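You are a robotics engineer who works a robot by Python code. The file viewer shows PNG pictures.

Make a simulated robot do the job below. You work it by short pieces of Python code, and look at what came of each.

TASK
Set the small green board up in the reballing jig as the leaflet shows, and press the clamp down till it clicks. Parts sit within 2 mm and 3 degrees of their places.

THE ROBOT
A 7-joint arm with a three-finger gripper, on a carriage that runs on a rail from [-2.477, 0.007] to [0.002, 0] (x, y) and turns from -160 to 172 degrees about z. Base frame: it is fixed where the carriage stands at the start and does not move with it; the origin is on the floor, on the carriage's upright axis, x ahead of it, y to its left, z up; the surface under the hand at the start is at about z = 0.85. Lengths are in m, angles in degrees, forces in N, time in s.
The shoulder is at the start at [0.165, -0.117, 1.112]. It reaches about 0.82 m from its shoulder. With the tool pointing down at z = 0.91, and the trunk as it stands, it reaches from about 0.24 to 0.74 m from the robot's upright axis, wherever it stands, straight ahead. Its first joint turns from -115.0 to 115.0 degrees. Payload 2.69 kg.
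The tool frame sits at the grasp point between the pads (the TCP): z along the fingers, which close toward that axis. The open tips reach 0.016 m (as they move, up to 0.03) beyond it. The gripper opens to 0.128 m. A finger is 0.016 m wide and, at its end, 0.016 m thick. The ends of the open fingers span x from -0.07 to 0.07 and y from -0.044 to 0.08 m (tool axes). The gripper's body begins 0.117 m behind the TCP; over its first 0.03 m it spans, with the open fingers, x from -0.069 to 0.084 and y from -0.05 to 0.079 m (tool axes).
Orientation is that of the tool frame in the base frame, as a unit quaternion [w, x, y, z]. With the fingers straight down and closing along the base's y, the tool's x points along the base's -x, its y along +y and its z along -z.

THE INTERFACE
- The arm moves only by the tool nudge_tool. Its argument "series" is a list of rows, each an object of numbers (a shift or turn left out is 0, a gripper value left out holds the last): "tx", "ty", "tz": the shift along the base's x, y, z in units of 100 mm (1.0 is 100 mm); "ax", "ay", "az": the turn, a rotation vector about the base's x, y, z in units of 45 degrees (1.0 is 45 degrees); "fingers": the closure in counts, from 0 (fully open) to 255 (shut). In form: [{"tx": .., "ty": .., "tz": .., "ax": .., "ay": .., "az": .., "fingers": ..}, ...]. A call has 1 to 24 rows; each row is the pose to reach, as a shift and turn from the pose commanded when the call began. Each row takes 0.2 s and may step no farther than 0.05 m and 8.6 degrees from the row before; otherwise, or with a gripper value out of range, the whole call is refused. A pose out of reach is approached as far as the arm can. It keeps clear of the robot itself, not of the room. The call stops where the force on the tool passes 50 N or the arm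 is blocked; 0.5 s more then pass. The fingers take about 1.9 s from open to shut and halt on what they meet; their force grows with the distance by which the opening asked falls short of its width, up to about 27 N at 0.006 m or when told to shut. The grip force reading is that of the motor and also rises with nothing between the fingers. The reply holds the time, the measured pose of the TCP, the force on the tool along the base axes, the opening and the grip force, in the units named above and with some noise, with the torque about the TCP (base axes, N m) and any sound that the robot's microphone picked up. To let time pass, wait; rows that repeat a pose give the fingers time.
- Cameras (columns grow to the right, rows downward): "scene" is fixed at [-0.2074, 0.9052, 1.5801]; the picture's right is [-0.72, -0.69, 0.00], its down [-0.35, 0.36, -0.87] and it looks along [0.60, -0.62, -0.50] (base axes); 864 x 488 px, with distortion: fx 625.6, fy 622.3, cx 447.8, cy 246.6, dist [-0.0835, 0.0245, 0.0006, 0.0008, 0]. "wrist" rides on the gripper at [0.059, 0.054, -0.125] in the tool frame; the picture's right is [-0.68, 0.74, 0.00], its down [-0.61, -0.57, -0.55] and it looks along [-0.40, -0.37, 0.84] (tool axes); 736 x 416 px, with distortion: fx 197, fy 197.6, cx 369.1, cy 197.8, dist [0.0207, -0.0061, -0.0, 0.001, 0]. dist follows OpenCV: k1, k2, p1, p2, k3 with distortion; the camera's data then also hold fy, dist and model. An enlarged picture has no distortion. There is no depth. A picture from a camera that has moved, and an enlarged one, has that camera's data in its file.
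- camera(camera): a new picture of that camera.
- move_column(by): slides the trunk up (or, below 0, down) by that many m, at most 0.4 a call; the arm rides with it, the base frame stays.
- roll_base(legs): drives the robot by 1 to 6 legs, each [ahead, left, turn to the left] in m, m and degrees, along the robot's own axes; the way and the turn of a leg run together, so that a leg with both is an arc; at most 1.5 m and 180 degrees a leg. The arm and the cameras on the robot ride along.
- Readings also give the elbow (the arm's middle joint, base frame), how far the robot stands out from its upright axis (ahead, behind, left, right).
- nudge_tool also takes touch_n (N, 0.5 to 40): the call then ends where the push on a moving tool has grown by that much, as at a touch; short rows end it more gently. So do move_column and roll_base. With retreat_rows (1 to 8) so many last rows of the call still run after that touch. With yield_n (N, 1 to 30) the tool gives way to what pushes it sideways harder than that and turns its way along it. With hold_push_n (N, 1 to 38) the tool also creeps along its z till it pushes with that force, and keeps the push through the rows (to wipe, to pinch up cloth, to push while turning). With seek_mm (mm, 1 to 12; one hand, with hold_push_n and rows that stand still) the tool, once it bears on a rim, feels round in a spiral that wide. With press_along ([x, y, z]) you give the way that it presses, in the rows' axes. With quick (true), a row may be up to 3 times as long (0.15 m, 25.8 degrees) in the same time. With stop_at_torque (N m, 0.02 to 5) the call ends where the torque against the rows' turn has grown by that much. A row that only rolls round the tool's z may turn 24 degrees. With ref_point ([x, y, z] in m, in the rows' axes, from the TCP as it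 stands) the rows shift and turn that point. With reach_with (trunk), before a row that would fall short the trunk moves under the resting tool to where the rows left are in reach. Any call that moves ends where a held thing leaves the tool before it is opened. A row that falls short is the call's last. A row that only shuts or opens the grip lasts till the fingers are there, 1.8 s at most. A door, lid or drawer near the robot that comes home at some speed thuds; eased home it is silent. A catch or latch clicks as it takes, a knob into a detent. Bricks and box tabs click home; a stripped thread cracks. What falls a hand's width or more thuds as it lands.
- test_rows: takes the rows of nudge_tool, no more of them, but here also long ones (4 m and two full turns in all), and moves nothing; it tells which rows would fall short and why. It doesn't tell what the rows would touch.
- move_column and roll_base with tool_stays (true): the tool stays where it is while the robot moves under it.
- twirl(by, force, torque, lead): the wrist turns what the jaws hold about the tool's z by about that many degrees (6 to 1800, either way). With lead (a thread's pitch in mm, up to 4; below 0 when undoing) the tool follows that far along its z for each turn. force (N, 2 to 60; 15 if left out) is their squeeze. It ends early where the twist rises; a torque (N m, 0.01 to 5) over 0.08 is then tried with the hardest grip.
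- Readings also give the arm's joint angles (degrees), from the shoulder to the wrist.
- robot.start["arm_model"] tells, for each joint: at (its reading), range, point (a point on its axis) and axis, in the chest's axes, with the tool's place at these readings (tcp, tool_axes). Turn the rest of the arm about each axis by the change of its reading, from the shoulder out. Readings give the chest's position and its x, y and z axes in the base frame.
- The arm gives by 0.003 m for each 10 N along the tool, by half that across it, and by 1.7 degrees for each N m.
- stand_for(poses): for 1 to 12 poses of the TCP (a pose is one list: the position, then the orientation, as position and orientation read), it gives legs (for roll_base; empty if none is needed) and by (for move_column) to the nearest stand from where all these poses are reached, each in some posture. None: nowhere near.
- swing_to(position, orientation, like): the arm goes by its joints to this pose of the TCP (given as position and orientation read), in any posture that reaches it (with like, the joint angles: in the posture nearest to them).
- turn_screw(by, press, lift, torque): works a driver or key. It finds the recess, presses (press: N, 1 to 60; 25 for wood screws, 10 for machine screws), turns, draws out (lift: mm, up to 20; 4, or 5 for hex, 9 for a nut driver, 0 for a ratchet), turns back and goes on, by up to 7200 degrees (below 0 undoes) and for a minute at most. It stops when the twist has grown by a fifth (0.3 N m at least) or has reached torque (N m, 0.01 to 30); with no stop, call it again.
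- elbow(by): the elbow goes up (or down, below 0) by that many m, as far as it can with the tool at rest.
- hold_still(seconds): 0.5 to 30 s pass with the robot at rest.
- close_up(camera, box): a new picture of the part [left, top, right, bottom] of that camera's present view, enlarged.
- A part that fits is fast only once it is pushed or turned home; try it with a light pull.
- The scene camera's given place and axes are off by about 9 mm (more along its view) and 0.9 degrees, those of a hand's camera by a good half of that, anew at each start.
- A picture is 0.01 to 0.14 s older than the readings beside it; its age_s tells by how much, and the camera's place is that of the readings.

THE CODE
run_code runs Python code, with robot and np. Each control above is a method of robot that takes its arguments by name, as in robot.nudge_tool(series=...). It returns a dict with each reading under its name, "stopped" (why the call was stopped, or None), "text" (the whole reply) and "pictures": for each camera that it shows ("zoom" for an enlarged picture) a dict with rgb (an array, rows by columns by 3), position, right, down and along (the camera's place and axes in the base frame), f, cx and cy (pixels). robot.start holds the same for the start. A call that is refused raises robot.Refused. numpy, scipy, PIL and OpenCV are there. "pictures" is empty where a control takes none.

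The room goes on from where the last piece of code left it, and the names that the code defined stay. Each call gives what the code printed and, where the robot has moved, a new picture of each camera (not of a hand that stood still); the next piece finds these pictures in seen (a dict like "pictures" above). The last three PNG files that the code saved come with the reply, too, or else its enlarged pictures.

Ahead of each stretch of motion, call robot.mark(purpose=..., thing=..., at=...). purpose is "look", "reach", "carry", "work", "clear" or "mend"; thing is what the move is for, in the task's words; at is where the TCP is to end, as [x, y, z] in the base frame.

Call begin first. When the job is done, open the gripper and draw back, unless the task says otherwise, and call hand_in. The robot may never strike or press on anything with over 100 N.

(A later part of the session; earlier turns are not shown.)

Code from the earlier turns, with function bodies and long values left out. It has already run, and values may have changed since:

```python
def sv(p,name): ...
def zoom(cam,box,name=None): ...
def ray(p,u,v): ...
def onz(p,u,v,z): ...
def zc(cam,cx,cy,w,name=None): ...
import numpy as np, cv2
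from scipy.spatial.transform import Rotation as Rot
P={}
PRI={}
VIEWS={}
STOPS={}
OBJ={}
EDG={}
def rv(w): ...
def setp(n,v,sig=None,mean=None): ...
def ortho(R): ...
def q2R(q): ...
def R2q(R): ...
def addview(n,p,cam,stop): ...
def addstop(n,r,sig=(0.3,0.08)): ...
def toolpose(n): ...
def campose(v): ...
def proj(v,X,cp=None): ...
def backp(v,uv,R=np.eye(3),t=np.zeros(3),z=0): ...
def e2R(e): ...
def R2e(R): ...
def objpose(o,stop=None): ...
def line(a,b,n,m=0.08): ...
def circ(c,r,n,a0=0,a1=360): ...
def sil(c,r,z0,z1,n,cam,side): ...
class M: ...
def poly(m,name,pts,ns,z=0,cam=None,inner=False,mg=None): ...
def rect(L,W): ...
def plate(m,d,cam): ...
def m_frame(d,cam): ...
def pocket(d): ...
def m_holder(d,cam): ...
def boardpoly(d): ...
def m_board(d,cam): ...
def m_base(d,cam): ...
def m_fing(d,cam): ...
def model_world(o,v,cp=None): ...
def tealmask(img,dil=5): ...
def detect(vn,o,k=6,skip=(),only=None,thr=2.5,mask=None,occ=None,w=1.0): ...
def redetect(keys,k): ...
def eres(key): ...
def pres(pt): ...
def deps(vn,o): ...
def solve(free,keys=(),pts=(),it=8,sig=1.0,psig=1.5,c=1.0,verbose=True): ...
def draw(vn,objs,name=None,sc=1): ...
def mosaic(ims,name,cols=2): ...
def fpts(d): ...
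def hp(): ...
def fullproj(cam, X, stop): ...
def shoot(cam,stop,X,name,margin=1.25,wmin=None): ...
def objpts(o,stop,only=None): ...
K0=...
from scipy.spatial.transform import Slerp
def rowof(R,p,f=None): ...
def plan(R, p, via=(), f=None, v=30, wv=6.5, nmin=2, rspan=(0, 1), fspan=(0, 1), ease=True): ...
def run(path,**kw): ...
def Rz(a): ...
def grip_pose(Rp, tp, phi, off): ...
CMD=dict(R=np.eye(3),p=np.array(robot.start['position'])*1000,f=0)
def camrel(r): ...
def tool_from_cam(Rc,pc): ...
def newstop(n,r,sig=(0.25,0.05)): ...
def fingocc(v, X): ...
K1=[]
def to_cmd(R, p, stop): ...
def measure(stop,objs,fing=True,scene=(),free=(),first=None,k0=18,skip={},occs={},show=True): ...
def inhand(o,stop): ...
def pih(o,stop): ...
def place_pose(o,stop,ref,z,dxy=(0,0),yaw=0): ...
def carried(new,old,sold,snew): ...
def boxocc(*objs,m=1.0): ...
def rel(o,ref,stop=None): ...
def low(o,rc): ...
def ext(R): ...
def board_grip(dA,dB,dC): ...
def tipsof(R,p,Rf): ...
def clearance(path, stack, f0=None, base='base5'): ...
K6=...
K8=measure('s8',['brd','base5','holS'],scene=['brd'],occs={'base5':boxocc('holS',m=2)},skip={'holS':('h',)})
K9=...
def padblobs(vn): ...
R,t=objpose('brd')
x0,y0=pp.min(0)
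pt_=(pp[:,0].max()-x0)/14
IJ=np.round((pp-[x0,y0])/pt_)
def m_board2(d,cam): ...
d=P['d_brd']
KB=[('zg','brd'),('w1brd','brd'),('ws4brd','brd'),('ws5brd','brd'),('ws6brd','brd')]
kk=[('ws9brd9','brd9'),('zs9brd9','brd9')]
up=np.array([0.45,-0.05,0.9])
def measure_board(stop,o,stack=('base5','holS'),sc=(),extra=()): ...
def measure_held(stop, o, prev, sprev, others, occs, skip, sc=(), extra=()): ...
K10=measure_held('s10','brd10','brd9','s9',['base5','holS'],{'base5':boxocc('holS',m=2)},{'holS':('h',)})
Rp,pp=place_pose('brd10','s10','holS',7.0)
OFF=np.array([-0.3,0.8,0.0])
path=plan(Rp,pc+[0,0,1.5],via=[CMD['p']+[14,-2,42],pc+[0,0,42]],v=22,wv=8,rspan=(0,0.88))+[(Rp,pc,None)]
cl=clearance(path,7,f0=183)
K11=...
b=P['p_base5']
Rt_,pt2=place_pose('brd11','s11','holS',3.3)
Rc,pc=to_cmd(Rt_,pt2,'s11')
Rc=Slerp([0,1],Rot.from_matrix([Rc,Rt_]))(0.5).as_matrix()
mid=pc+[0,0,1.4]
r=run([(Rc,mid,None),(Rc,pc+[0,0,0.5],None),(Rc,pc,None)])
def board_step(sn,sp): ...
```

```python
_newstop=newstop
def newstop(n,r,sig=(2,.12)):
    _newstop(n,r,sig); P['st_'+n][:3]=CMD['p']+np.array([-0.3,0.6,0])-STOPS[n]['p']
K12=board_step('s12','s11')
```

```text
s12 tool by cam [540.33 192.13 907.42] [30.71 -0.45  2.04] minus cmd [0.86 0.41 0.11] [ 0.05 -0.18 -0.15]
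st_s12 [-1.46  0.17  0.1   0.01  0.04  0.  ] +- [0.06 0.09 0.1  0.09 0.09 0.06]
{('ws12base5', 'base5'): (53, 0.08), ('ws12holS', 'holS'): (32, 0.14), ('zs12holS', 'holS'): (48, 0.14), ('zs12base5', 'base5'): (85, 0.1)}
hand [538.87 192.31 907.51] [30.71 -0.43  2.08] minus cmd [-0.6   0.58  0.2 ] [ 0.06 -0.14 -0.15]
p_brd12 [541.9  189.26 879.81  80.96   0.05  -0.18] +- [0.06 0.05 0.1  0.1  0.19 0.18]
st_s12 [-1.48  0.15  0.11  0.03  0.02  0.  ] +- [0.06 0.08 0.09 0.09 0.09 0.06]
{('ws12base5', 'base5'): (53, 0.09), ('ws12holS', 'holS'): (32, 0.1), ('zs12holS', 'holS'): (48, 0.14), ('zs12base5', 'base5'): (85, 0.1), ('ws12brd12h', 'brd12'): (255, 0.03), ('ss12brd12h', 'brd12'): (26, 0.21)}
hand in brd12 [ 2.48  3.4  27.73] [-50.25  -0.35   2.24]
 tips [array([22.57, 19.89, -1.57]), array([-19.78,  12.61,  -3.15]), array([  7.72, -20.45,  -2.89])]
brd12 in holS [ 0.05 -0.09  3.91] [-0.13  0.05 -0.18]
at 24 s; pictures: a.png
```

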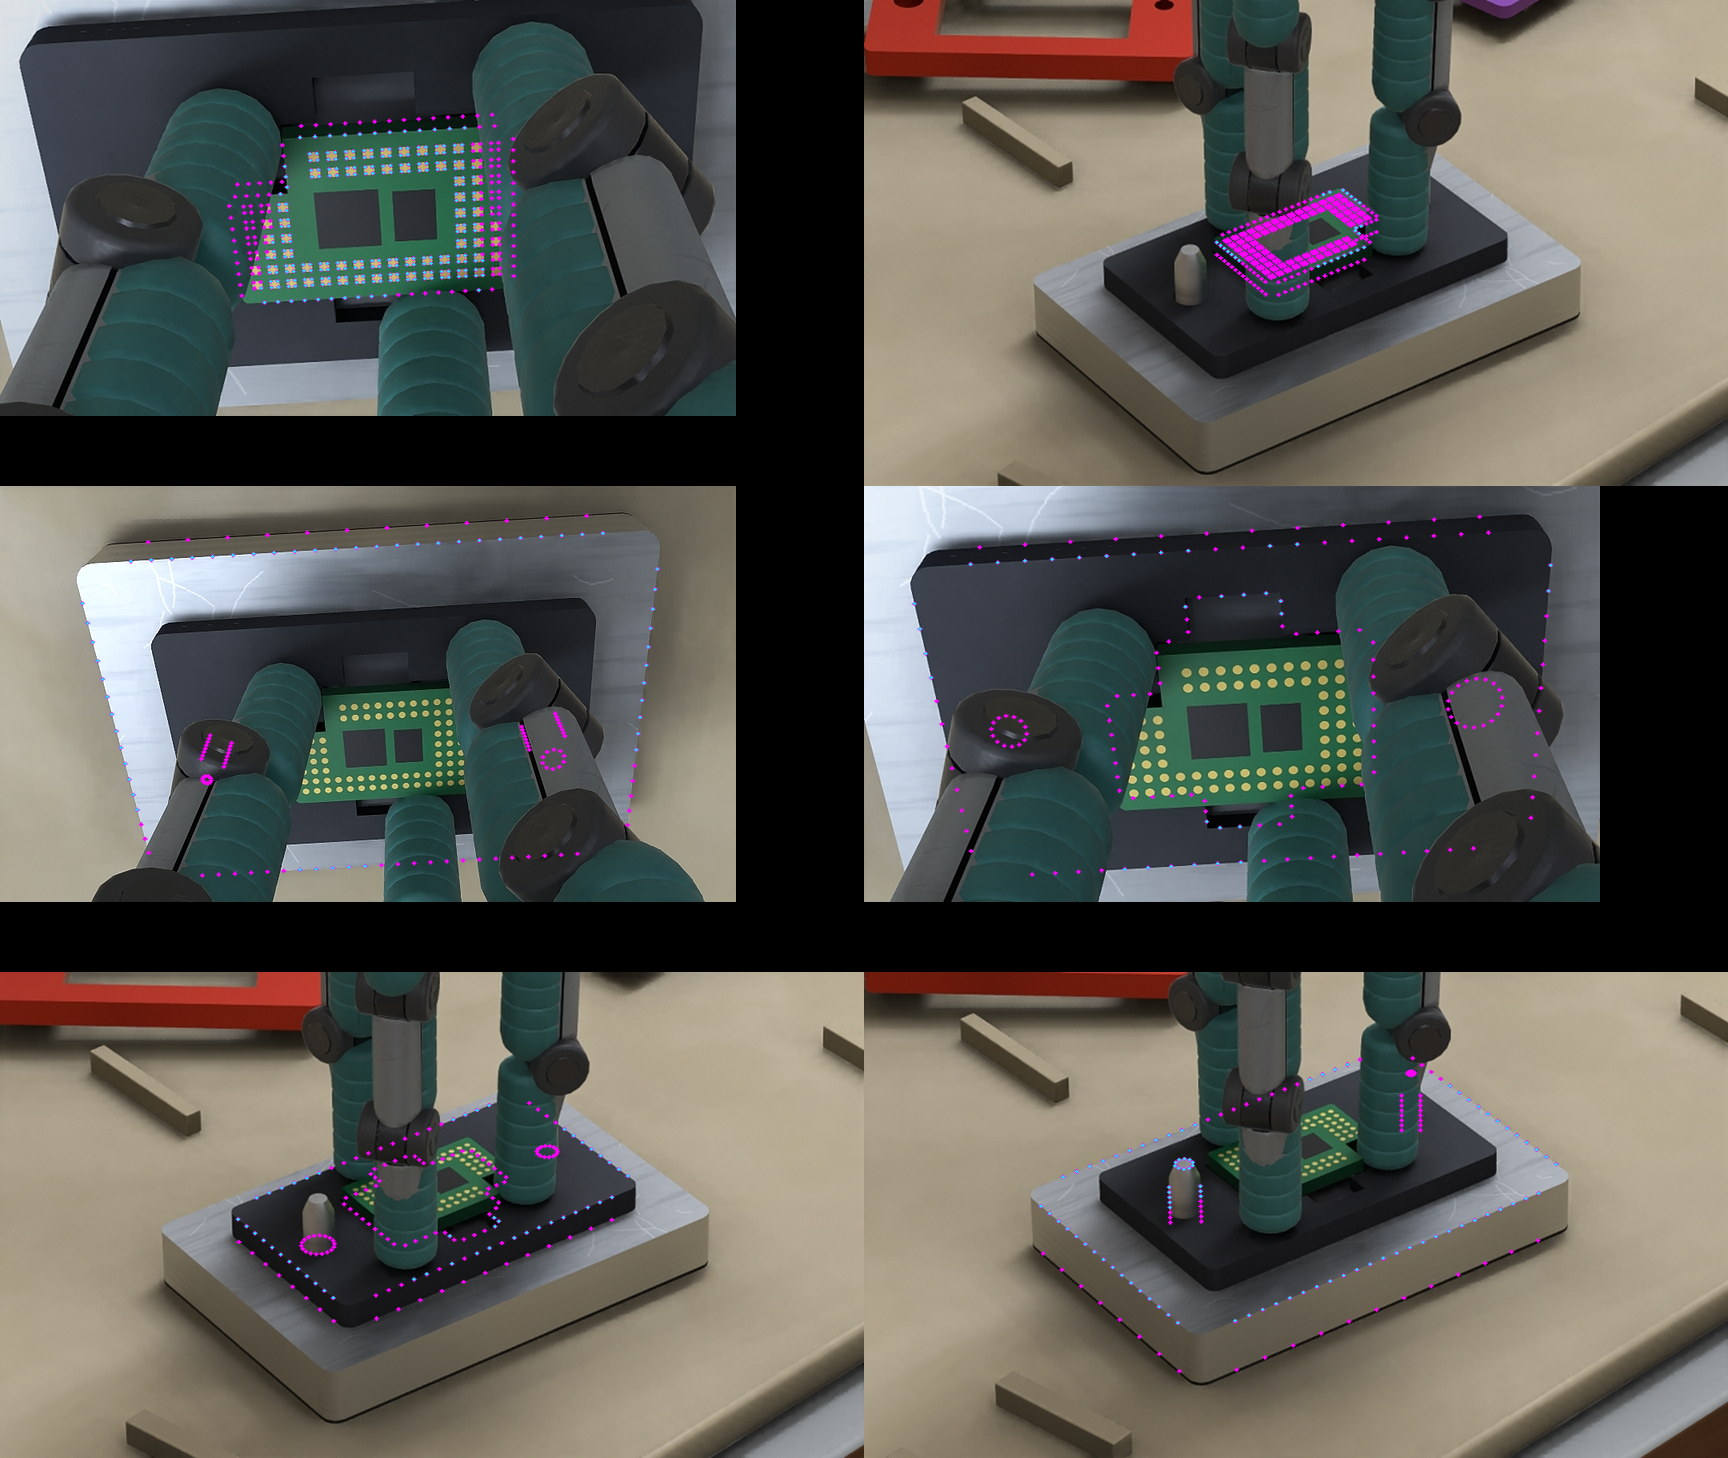

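```python
p0=CMD['p'].copy()
r=run([(CMD['R'],p0+[-0.05,0,-0.45],None),(CMD['R'],p0+[-0.05,0,-0.85],None)])
K13=board_step('s13','s12')
```

```text
2 rows; stopped: None
time_s: 24.3
position: [0.5392, 0.1917, 0.9079]
orientation: [-0.002, -0.265, 0.964, 0.018]
ft_force: [0.5, 0.4, 2.0]
moment: [-0.03, 0.03, 0.0]
width: 0.034
grasp_force: 14.3
joint angles: [29.9, -66.8, 46.0, 83.2, -13.2, 58.7, -11.2]
elbow: [0.3795, 0.0598, 1.3077]
joints allow a turn about the tool's z of: [180.0, -160.0]
trunk travel left (down, up): [-0.749, 0.241]
robot x, y, heading: [-0.0026, 0.0007, 0.1]
stands out: [0.61, 2.688, 0.257, 0.218]
chest position: [-0.0001, 0.0006, 1.1327]
chest axes: [[1.0, 0.0, 0.0001], [0.0, 1.0, 0.0], [-0.0001, 0.0, 1.0]]
cmd [539.43 191.73 906.46] [30.86 -0.27  2.1 ] read [30.74 -0.33  2.05]
s13 tool by cam [540.56 192.02 907.15] [30.69 -0.44  2.  ] minus cmd [1.13 0.29 0.68] [ 0.   -0.2  -0.17]
st_s13 [-1.42  0.2   0.02  0.01  0.05  0.  ] +- [0.06 0.08 0.1  0.09 0.09 0.06]
{('ws13base5', 'base5'): (53, 0.08), ('ws13holS', 'holS'): (32, 0.14), ('zs13holS', 'holS'): (48, 0.13), ('zs13base5', 'base5'): (84, 0.07)}
hand [539.15 192.22 907.16] [30.69 -0.41  2.03] minus cmd [-0.28  0.49  0.7 ] [ 0.01 -0.15 -0.17]
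p_brd13 [542.15 189.15 879.52  80.93   0.1   -0.17] +- [0.06 0.05 0.09 0.1  0.19 0.18]
st_s13 [-1.44  0.18  0.04  0.03  0.03 -0.  ] +- [0.06 0.08 0.09 0.09 0.09 0.06]
{('ws13base5', 'base5'): (53, 0.08), ('ws13holS', 'holS'): (32, 0.13), ('zs13holS', 'holS'): (48, 0.13), ('zs13base5', 'base5'): (84, 0.07), ('ws13brd13h', 'brd13'): (255, 0.04), ('ss13brd13h', 'brd13'): (27, 0.19)}
hand in brd13 [ 2.48  3.39 27.68] [-50.24  -0.37   2.22]
 tips [array([22.57, 19.86, -1.62]), array([-19.78,  12.59,  -3.2 ]), array([  7.72, -20.47,  -2.93])]
brd13 in holS [-0.02 -0.36  3.61] [-0.15  0.1  -0.16]
at 24 s; pictures: scene, wrist, a.png
```

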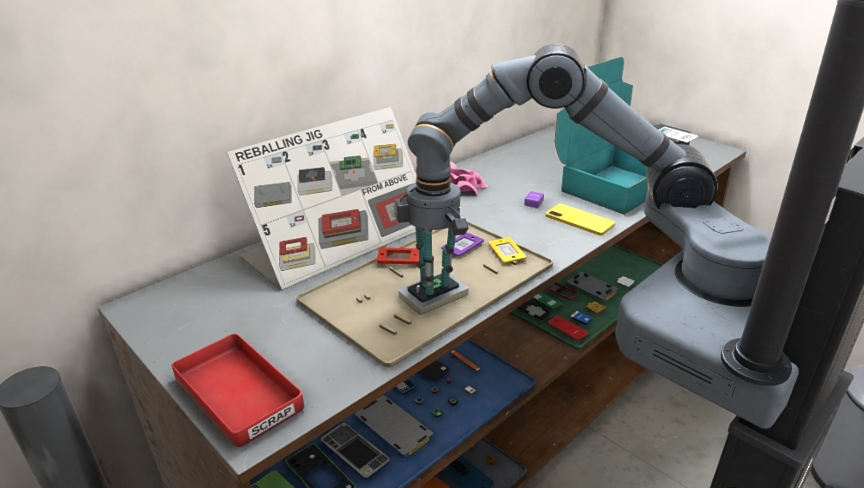

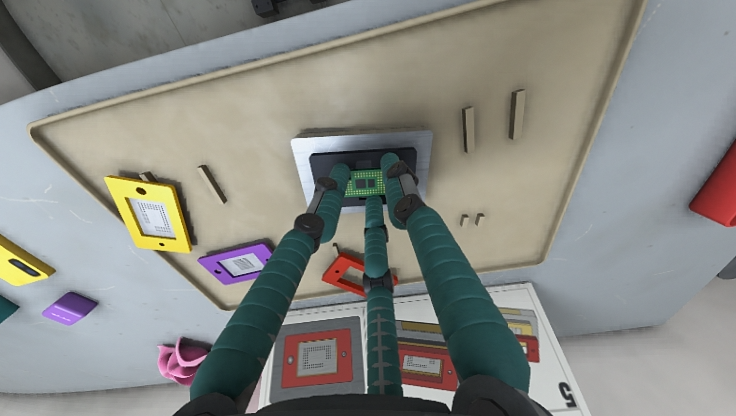

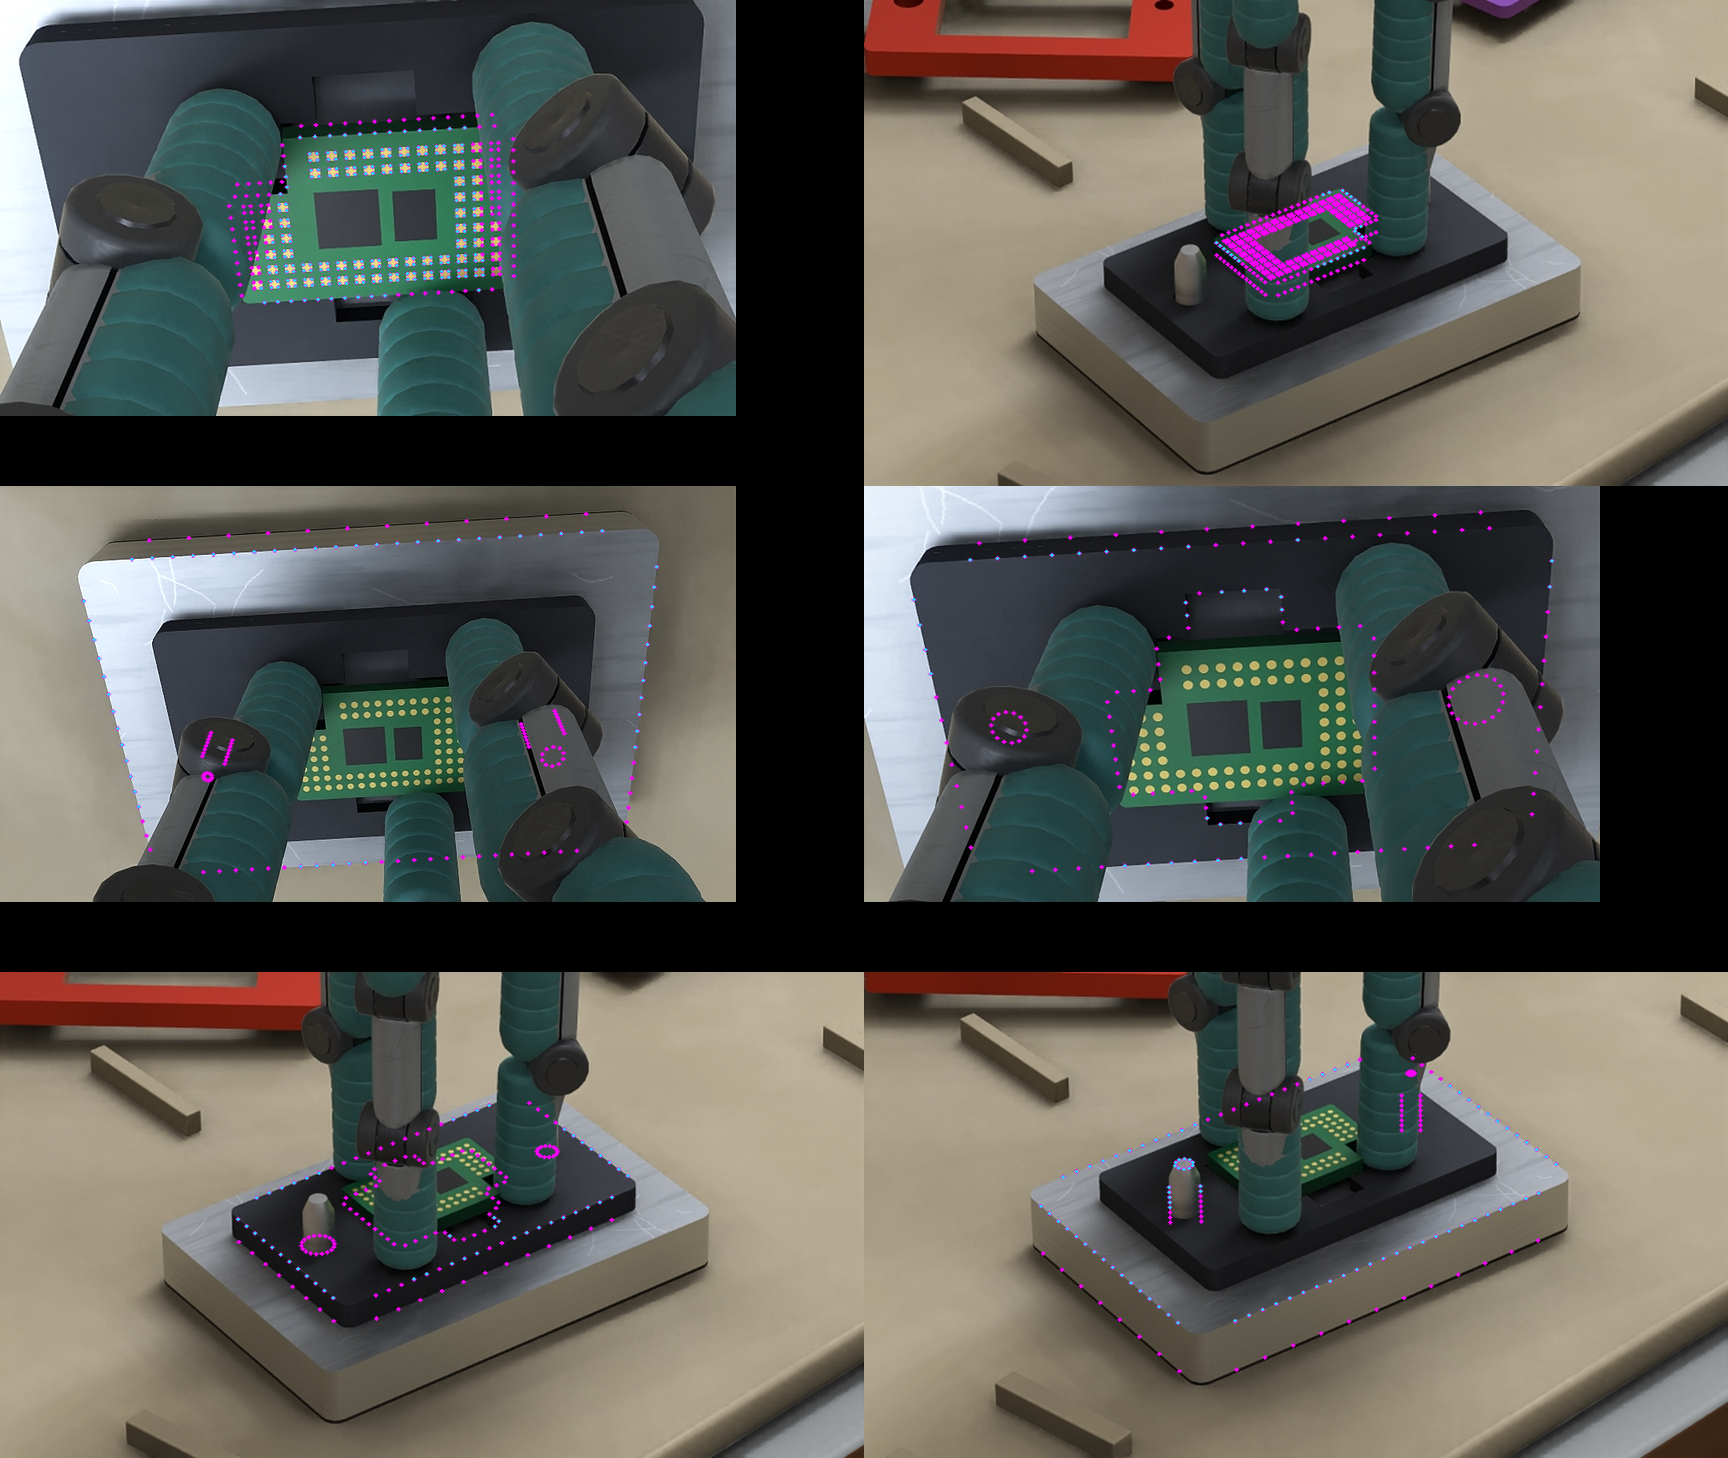

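```python
Rh,th=objpose('holS'); p0=CMD['p'].copy(); p1=p0+Rh@np.array([0.03,0.40,0.15])
r=run([(CMD['R'],p1,None)])
K14=board_step('s14','s13')
```

```text
1 rows; stopped: None
time_s: 24.7
position: [0.5392, 0.1917, 0.9078]
orientation: [-0.002, -0.265, 0.964, 0.018]
ft_force: [0.9, -1.1, 3.3]
moment: [-0.14, 0.0, 0.05]
width: 0.034
grasp_force: 15.6
joint angles: [29.9, -66.8, 45.9, 83.2, -13.2, 58.7, -11.1]
elbow: [0.3795, 0.0598, 1.3077]
joints allow a turn about the tool's z of: [180.0, -160.0]
trunk travel left (down, up): [-0.749, 0.241]
robot x, y, heading: [-0.0026, 0.0007, 0.1]
stands out: [0.61, 2.688, 0.257, 0.218]
chest position: [0.0, 0.0005, 1.1326]
chest axes: [[1.0, 0.0, 0.0001], [0.0, 1.0, 0.0001], [-0.0001, -0.0001, 1.0]]
cmd [539.04 191.82 906.61] [30.86 -0.27  2.1 ] read [30.74 -0.33  2.05]
s14 tool by cam [539.09 193.11 907.32] [30.73 -0.5   1.99] minus cmd [0.05 1.29 0.7 ] [ 0.03 -0.25 -0.13]
st_s14 [ 0.03 -0.91 -0.18 -0.    0.07 -0.03] +- [0.06 0.09 0.1  0.09 0.09 0.06]
{('ws14base5', 'base5'): (52, 0.09), ('ws14holS', 'holS'): (32, 0.15), ('zs14holS', 'holS'): (49, 0.14), ('zs14base5', 'base5'): (85, 0.08)}
hand [539.12 192.2  907.14] [30.7  -0.44  2.03] minus cmd [0.09 0.38 0.52] [ 0.02 -0.18 -0.16]
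p_brd14 [542.16 189.14 879.46  80.93   0.11  -0.19] +- [0.06 0.05 0.09 0.1  0.19 0.18]
st_s14 [ 0.02 -0.93 -0.16  0.01  0.06 -0.03] +- [0.06 0.08 0.09 0.09 0.09 0.06]
{('ws14base5', 'base5'): (52, 0.09), ('ws14holS', 'holS'): (32, 0.12), ('zs14holS', 'holS'): (49, 0.14), ('zs14base5', 'base5'): (85, 0.08), ('ws14brd14h', 'brd14'): (255, 0.04), ('ss14brd14h', 'brd14'): (27, 0.16)}
hand in brd14 [ 2.47  3.4  27.7 ] [-50.23  -0.38   2.24]
 tips [array([22.57, 19.88, -1.59]), array([-19.78,  12.6 ,  -3.19]), array([  7.73, -20.46,  -2.91])]
brd14 in holS [-0.04 -0.37  3.56] [-0.16  0.11 -0.19]
at 25 s; pictures: scene, wrist, a.png
```

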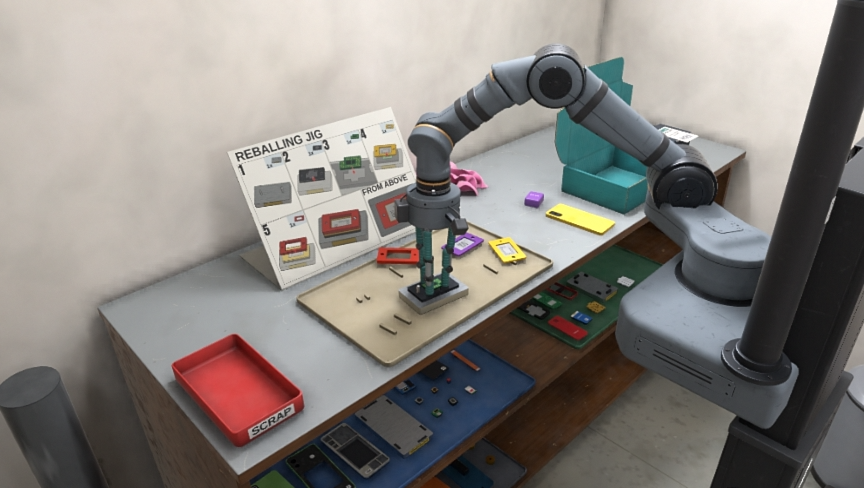

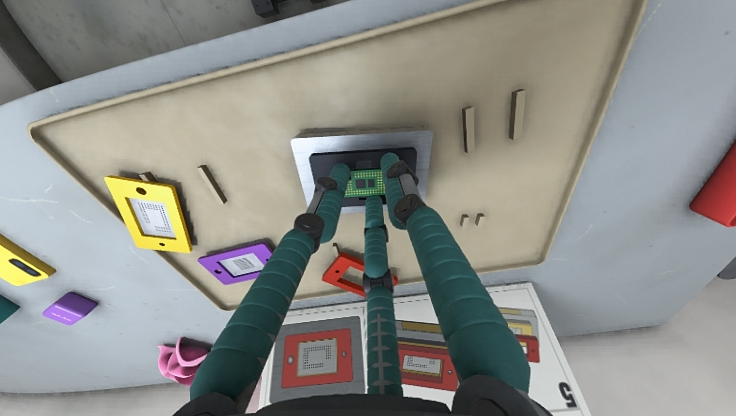

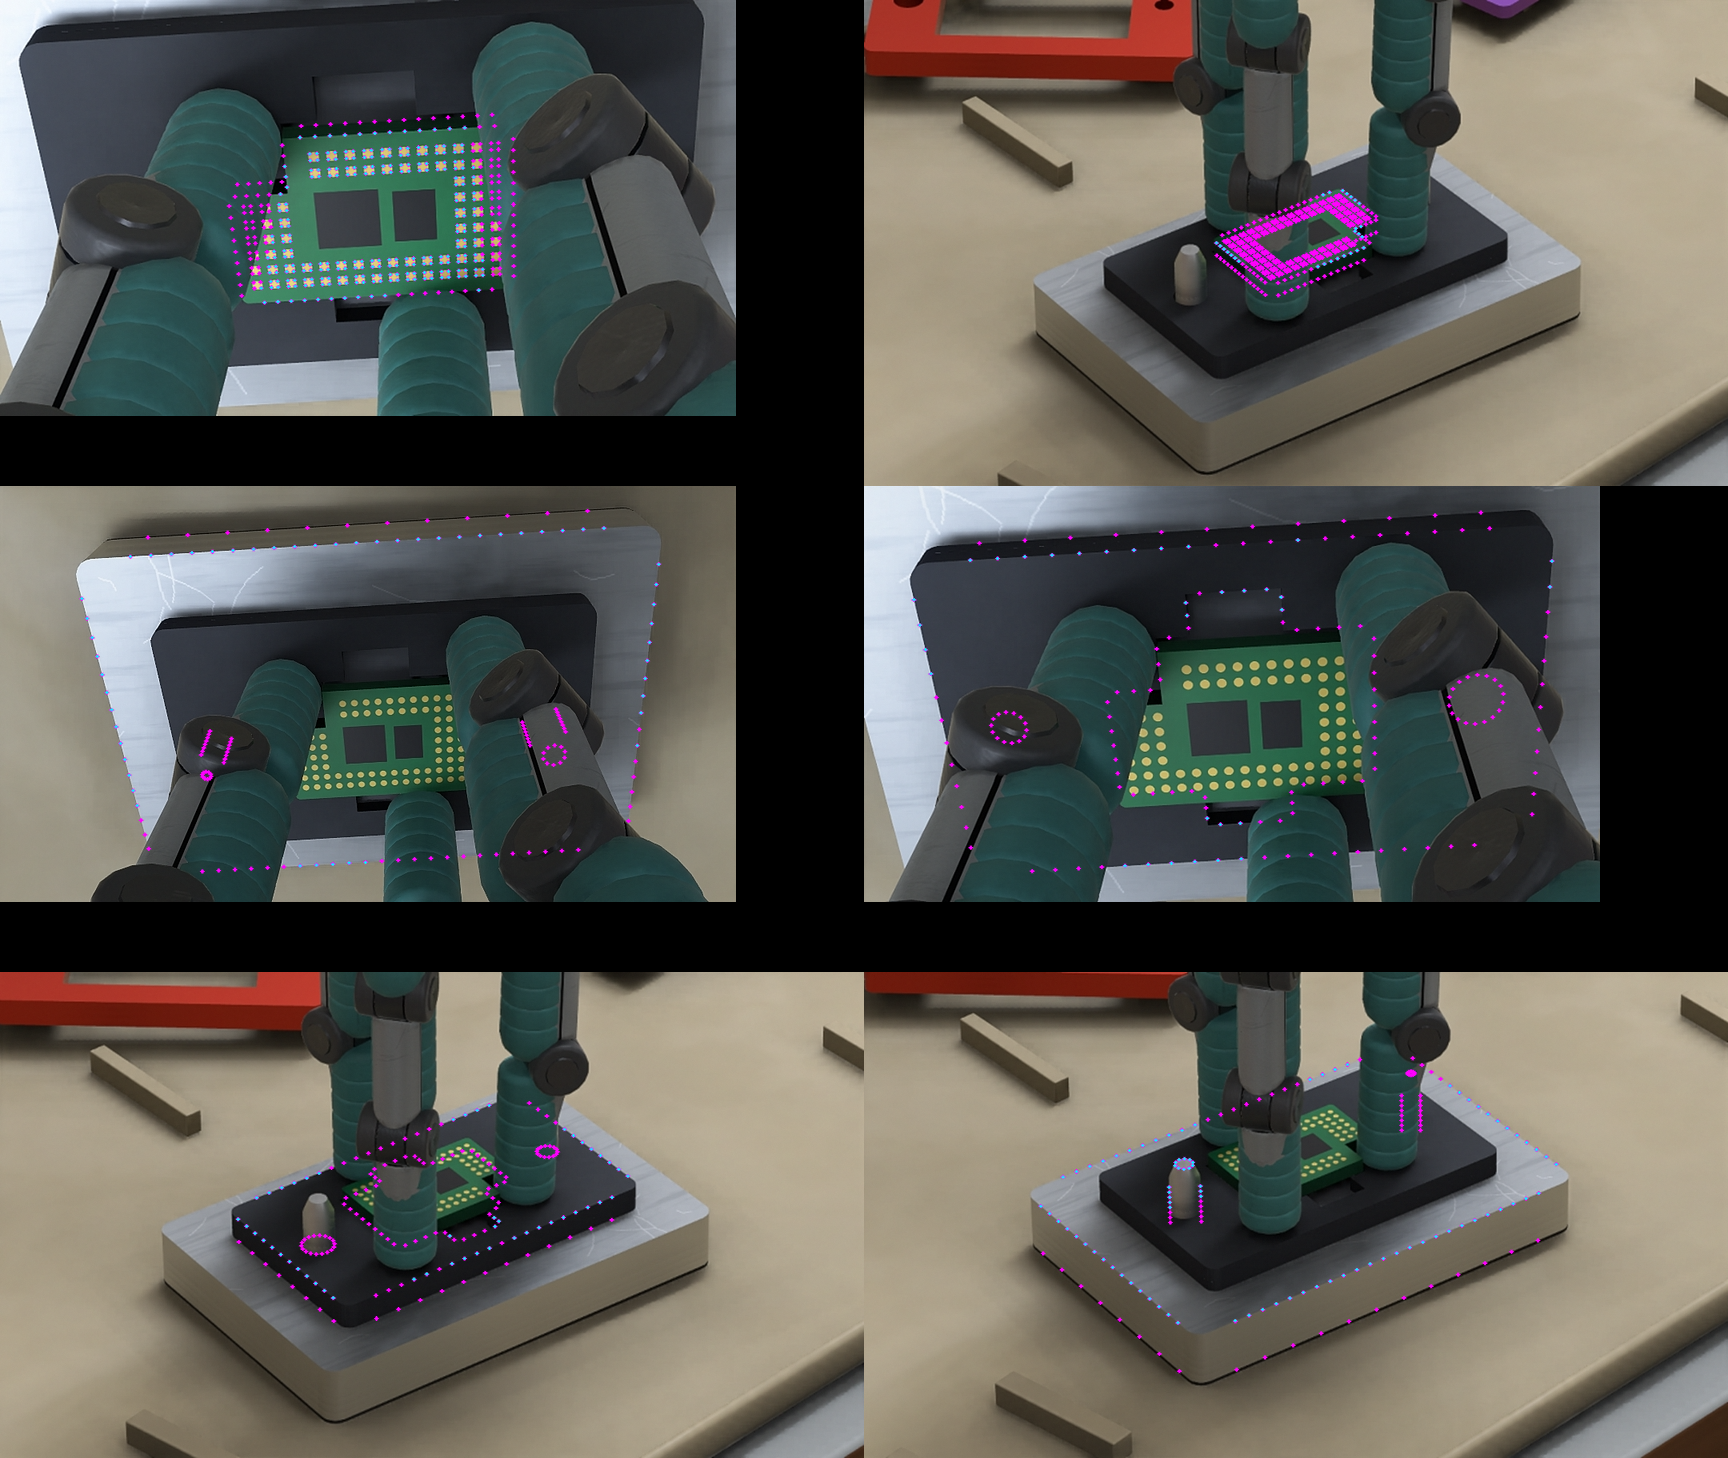

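```python
robot.mark(purpose='clear',thing='small green board',at=list((CMD['p']+[0,0,24])/1000))
r=run([(CMD['R'],CMD['p'],176)])
newstop('s15',r)
K15=measure('s15',['base5','holS'],scene=['holS'],occs={'base5':boxocc('holS',m=2),'holS':boxocc('brd14',m=2.5)},skip={'holS':('h',)},fing=False,show=False,k0=9)
OBJ['brdS']=dict(fn=m_board2,dims='d_brd',pose='p_brdS'); setp('p_brdS',P['p_holS']+[0,0,-0.2,0,0,0],[3,3,3,5,8,8])
n1=shoot('wrist','s15',objpts('brdS','s15'),'w15b'); n2=shoot('scene','s15',objpts('brdS','s15'),'z15b',wmin=70)
mosaic([VIEWS[n1]['img'],VIEWS[n2]['img'],draw(n1,['brdS']),draw(n2,['brdS'])],'a.png')
```

```text
1 rows; stopped: None
time_s: 25.5
position: [0.5392, 0.1933, 0.9073]
orientation: [-0.003, -0.265, 0.964, 0.018]
ft_force: [0.5, 0.5, 3.0]
mean force: [1.16, 0.03, 2.72]
moment: [-0.09, 0.0, 0.0]
width: 0.0392
grasp_force: 0.1
joint angles: [29.7, -66.5, 46.0, 83.0, -13.1, 59.0, -11.6]
elbow: [0.3813, 0.0597, 1.3096]
joints allow a turn about the tool's z of: [180.0, -160.0]
trunk travel left (down, up): [-0.749, 0.241]
robot x, y, heading: [-0.0027, 0.0007, 0.1]
stands out: [0.611, 2.688, 0.258, 0.218]
chest position: [-0.0002, 0.0007, 1.1326]
chest axes: [[1.0, 0.0001, 0.0002], [-0.0001, 1.0, -0.0001], [-0.0002, 0.0001, 1.0]]
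cmd [539.04 191.82 906.61] [30.86 -0.27  2.1 ] read [30.74 -0.22  2.08]
s15 tool by cam [539.45 193.35 908.18] [30.93 -0.34  2.07] minus cmd [0.41 1.53 1.57] [ 0.01 -0.08  0.07]
st_s15 [-0.32 -0.24 -0.92  0.03  0.07 -0.  ] +- [0.06 0.08 0.11 0.09 0.09 0.06]
{('ws15base5', 'base5'): (53, 0.06), ('ws15holS', 'holS'): (36, 0.11), ('zs15holS', 'holS'): (52, 0.19)}
hand [539.13 193.12 907.27] [30.93 -0.3   2.13] minus cmd [0.1  1.3  0.66] [ 0.04 -0.01  0.07]
at 26 s; pictures: scene, wrist, a.png
```

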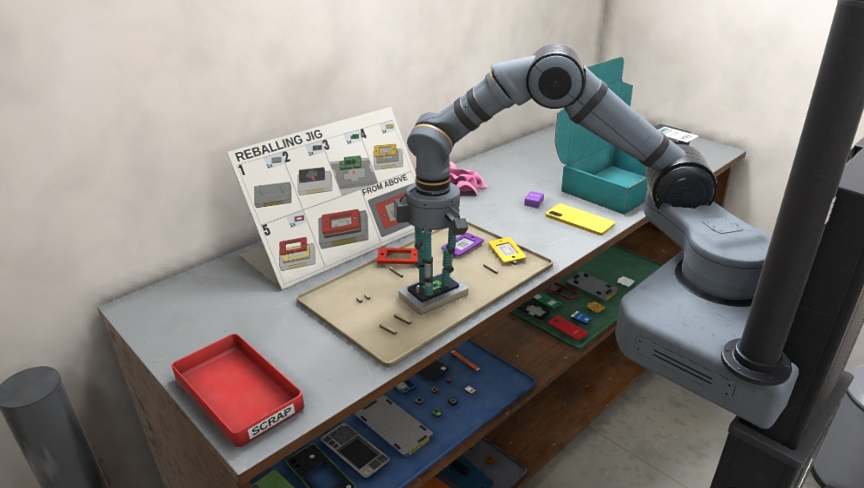

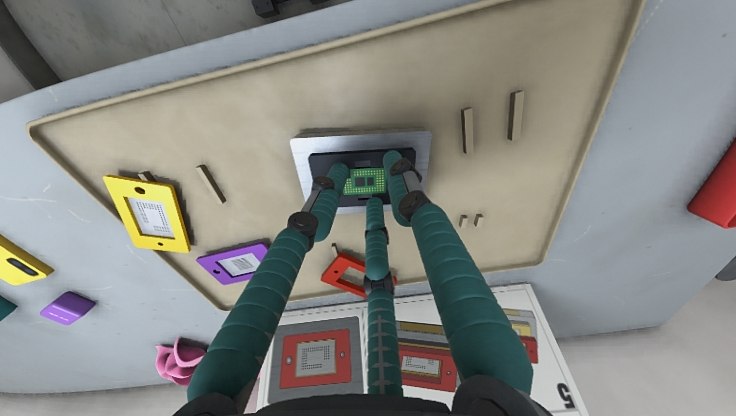

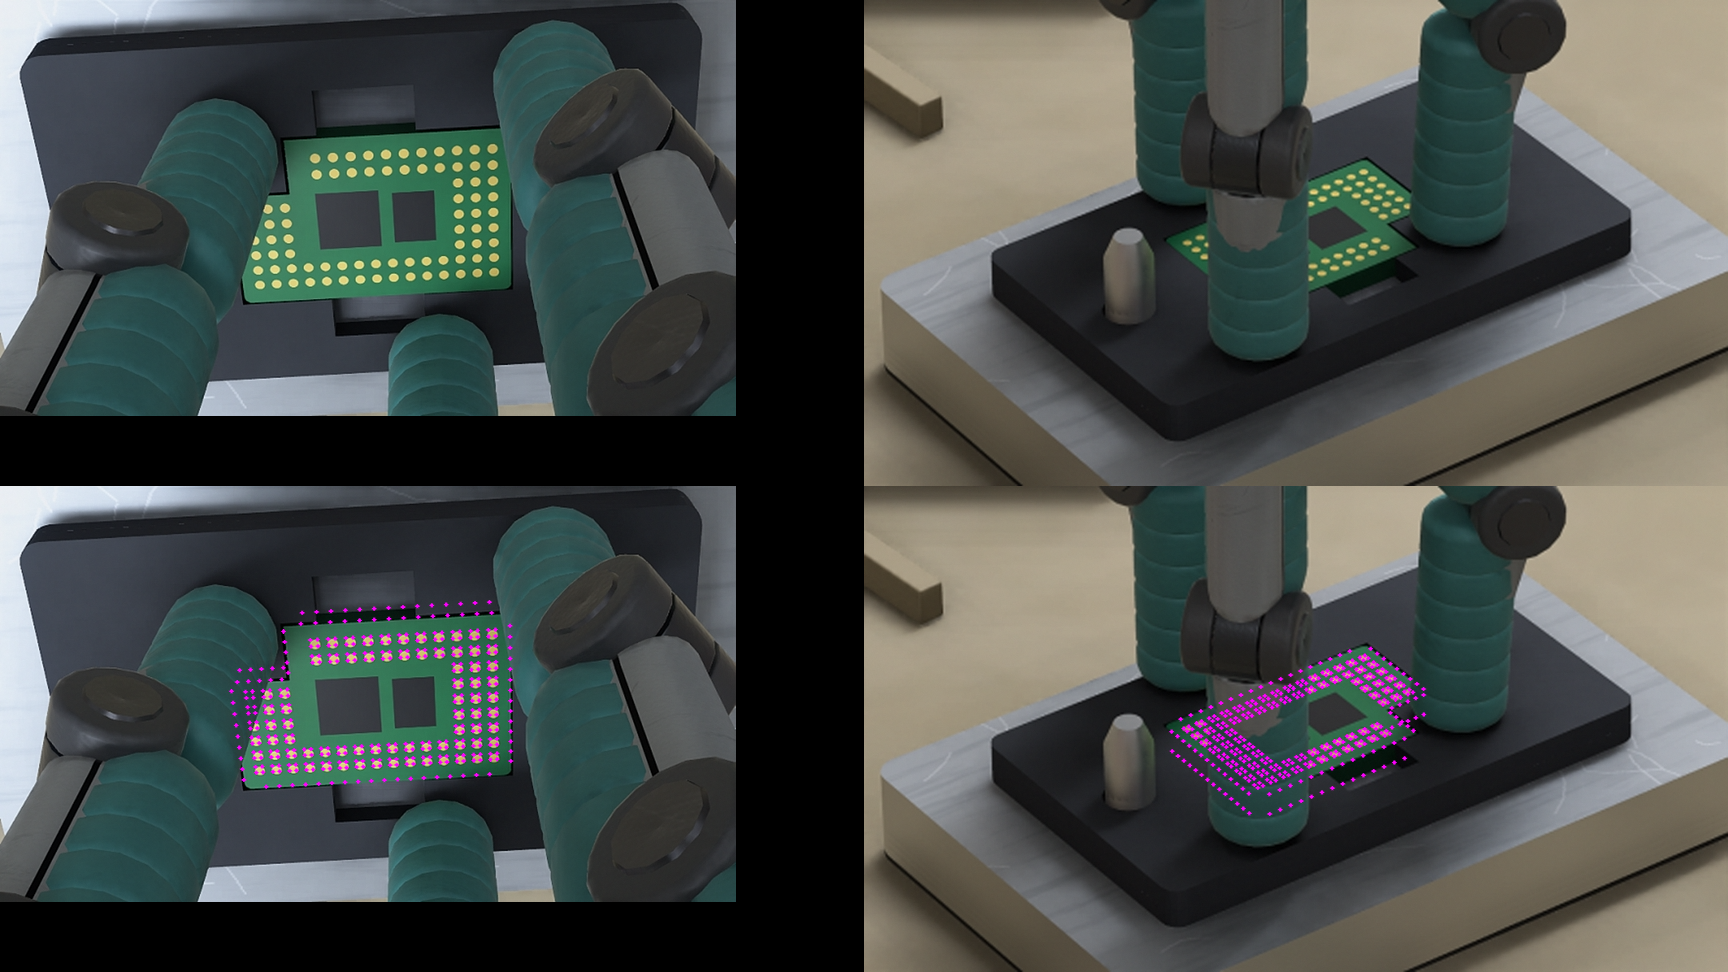

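```python
for n in (n1,n2): detect(n,'brdS',k=4,occ=fingocc,only=('hpad',))
solve(['p_brdS'],[(n1,'brdS'),(n2,'brdS')],verbose=False); rel('brdS','holS')
# bring the far parts into the present camera calibration
solve(['p_yel','p_red','p_pur','st_s0','st_s1'],K0+K1,verbose=False,it=4); print(P['p_yel'],P['p_red'])
R0,p0=CMD['R'],CMD['p'].copy()
r=run([(R0,p0+[0,0,4],None),(R0,p0+[0,0,13],None),(R0,p0+[0,0,24],None)])
Rg,pg=grip_pose(*objpose('yel'),-60,[0,11.67,ext(46.5)-3.1])
robot.mark(purpose='reach',thing='yellow stencil',at=list(pg/1000))
pre=pg+Rg[:,2]*9-np.array([0.3,0.8,0])
path=plan(Rg,pre+[0,0,2],via=[CMD['p']+[0,-30,22],pre+[0,10,58]],f=78,v=32,wv=8,rspan=(0,0.9),fspan=(0.05,0.85))+[(Rg,pre,None)]
cl=clearance(path,7); print(cl); assert min(cl)>6
r=run(path)
newstop('s16',r)
K16=measure('s16',['yel','pur','base5'],occs={'base5':boxocc('holS',m=2)},k0=12)
pih('yel','s16')
```

```text
brdS in holS [ 0.06 -0.28 -0.31] [-0.08 -0.17 -0.25]
[542.7166 -40.7642 864.7608 153.7815   0.668    1.9252] [692.166  149.3157 868.8956  44.1764  -0.9972  -1.031 ]
3 rows; stopped: None
time_s: 26.5
position: [0.5383, 0.1929, 0.9303]
orientation: [-0.003, -0.266, 0.964, 0.019]
ft_force: [0.6, -0.7, -0.7]
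moment: [0.01, -0.01, -0.02]
width: 0.0395
grasp_force: 0.1
joint angles: [28.9, -65.7, 43.1, 82.8, -14.2, 62.5, -12.6]
elbow: [0.3755, 0.0569, 1.3168]
joints allow a turn about the tool's z of: [180.0, -160.0]
trunk travel left (down, up): [-0.749, 0.241]
robot x, y, heading: [-0.0026, 0.0007, 0.1]
stands out: [0.61, 2.688, 0.258, 0.219]
chest position: [0.0, 0.0006, 1.1326]
chest axes: [[1.0, 0.0, 0.0001], [0.0, 1.0, 0.0], [-0.0001, 0.0, 1.0]]
cmd [539.04 191.82 930.61] [30.86 -0.27  2.1 ] read [30.85 -0.25  2.19]
[12.1, 16.6, 25.3, 26.7, 38.3, 48.2, 57.3, 71.0, 85.6, 99.8, 112.5, 119.3, 121.1]
13 rows; stopped: None
time_s: 29.5
position: [0.5382, -0.0507, 0.9002]
orientation: [0.013, 0.729, -0.684, 0.01]
ft_force: [-0.5, 0.3, -1.0]
moment: [0.03, 0.03, -0.03]
width: 0.0895
grasp_force: 0.1
joint angles: [52.5, -64.6, 39.7, 98.7, -15.4, 49.1, -92.5]
elbow: [0.3617, -0.081, 1.3308]
joints allow a turn about the tool's z of: [260.0, -80.0]
trunk travel left (down, up): [-0.749, 0.241]
robot x, y, heading: [-0.0026, 0.0007, 0.1]
stands out: [0.591, 2.688, 0.222, 0.219]
chest position: [0.0, 0.0006, 1.1323]
chest axes: [[1.0, 0.0, 0.0001], [0.0, 1.0, 0.0], [-0.0001, 0.0, 1.0]]
cmd [537.41 -50.81 899.56] [93.78  2.    0.38] read [93.65  1.86  0.3 ]
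s16 tool by cam [537.21 -51.51 899.19] [93.75  1.77  0.26] minus cmd [-0.2  -0.7  -0.37] [ 0.24 -0.1  -0.02]
st_s16 [-0.61  1.09  0.31 -0.03  0.13 -0.14] +- [0.04 0.04 0.07 0.04 0.03 0.02]
d_fs16 [52.65 26.69  7.86] +- [0.04 0.09 0.02]
{('ws16yel', 'yel'): (133, 0.15), ('ws16pur', 'pur'): (128, 0.09), ('zs16f', 'fs16'): (89, 0.26), ('ws16f0', 'fs16'): (26, 0.92), ('ws16f1', 'fs16'): (30, 0.82), ('ws16f2', 'fs16'): (30, 0.28)}
hand [536.6  -50.41 899.5 ] [93.61  1.79  0.4 ] minus cmd [-0.81  0.4  -0.07] [ 0.21  0.03 -0.16]
hand in yel [ 0.82 12.52 34.35] [-60.16  -0.21   0.02]
 tips [array([46.55, 38.64,  7.67]), array([-44.65,  38.89,   7.48]), array([  0.73, -40.21,   7.81])]
at 30 s; pictures: scene, wrist, a.png
```

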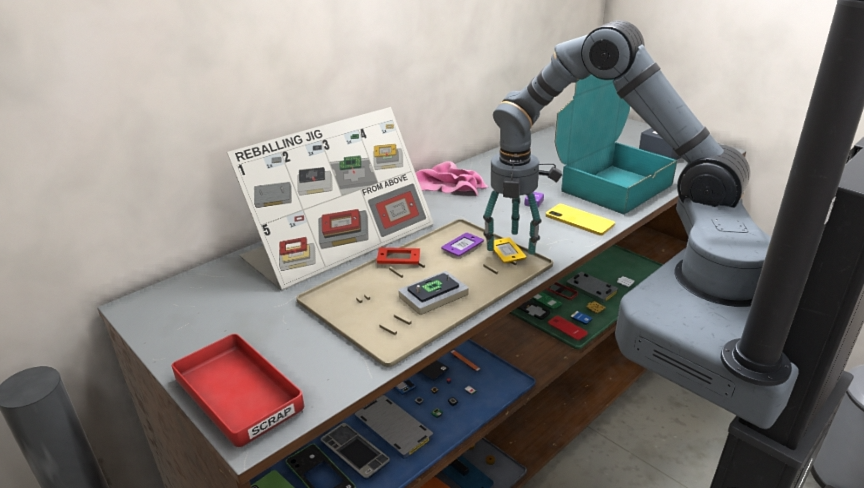

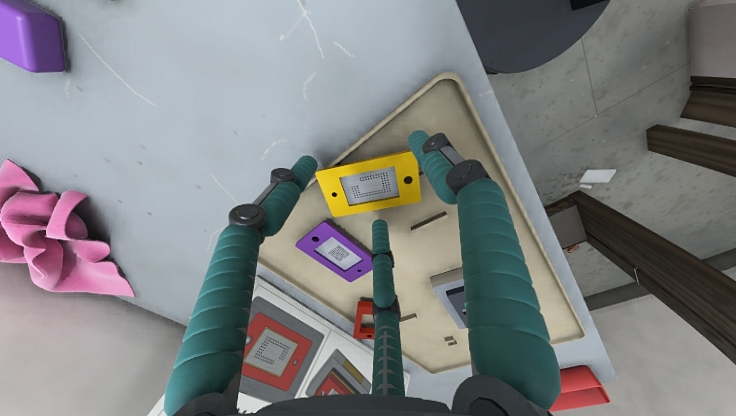

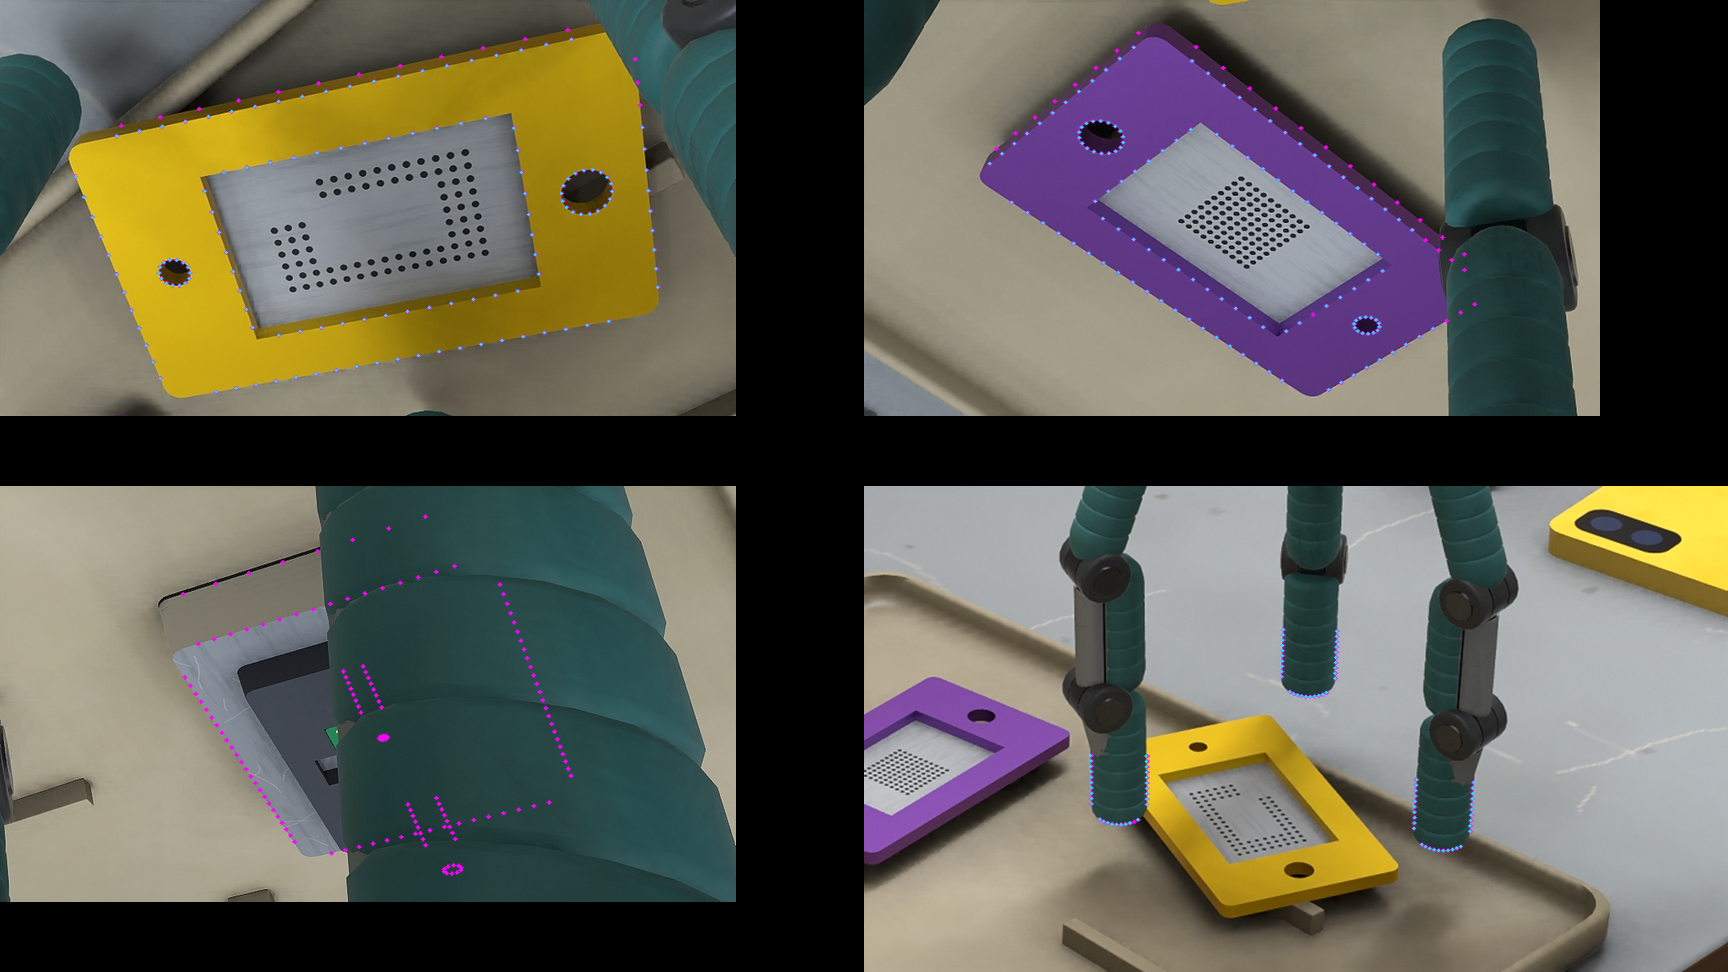

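```python
Rg,pg=grip_pose(*objpose('yel'),-60,[0,11.67,ext(46.5)-3.1])
Rc,pc=to_cmd(Rg,pg,'s16')
p0=CMD['p'].copy()
r=run([(Rg,p0+(pc-p0)*s,88) for s in (0.3,0.65,0.9,1)])
newstop('s17',r)
K17=measure('s17',['yel','pur'],k0=10,show=False)
pih('yel','s17')
Ri,ti=inhand('yel','s17'); depth=ext(46.5)-ti[2]; print('depth at closure',depth)
if 2.5<depth<3.7 and abs(ti[0])<1.2:
    r=run([(CMD['R'],CMD['p'],99),(CMD['R'],CMD['p'],108)])
    newstop('s18',r)
    OBJ['yel18']=dict(fn=m_frame,dims='d_yel',pose='p_yel18'); setp('p_yel18',P['p_yel'].copy())
    K18=measure('s18',['yel18','pur'],scene=['yel18'],free=['p_yel18'],k0=10)
    pih('yel18','s18')
```

```text
4 rows; stopped: None
time_s: 30.5
position: [0.5377, -0.0515, 0.8901]
orientation: [0.013, 0.729, -0.684, 0.01]
ft_force: [-0.7, 0.8, -0.3]
moment: [0.0, -0.01, 0.02]
width: 0.0838
grasp_force: 0.0
joint angles: [52.5, -64.7, 41.1, 98.8, -15.0, 47.4, -91.9]
elbow: [0.365, -0.0798, 1.3254]
joints allow a turn about the tool's z of: [260.0, -80.0]
trunk travel left (down, up): [-0.749, 0.241]
robot x, y, heading: [-0.0026, 0.0007, 0.1]
stands out: [0.592, 2.688, 0.222, 0.219]
chest position: [0.0001, 0.0006, 1.1323]
chest axes: [[1.0, 0.0, -0.0001], [0.0, 1.0, 0.0], [0.0001, 0.0, 1.0]]
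cmd [538.48 -50.72 890.63] [93.78  2.    0.38] read [93.65  1.86  0.3 ]
s17 tool by cam [536.67 -50.   889.26] [93.72  1.79  0.39] minus cmd [-1.81  0.72 -1.38] [ 0.21  0.02 -0.06]
st_s17 [ 0.55 -0.27  0.56 -0.02  0.06 -0.12] +- [0.04 0.04 0.07 0.04 0.03 0.02]
d_fs17 [50.15 27.43  7.87] +- [0.04 0.09 0.02]
{('ws17yel', 'yel'): (127, 0.15), ('ws17pur', 'pur'): (127, 0.1), ('zs17f', 'fs17'): (90, 0.31), ('ws17f0', 'fs17'): (25, 1.06), ('ws17f1', 'fs17'): (29, 0.98), ('ws17f2', 'fs17'): (30, 0.43)}
hand [537.22 -50.27 889.82] [93.6   1.81  0.45] minus cmd [-1.26  0.45 -0.82] [ 0.19  0.08 -0.18]
hand in yel [ 0.44 11.79 24.68] [-60.17  -0.19   0.08]
 tips [array([44.02, 36.67, -2.68]), array([-42.83,  36.94,  -2.93]), array([  0.36, -38.42,  -2.64])]
depth at closure 3.8493413346720686
at 31 s; pictures: scene, wrist, 321_zoom.png, 323_zoom.png, 325_zoom.png
```

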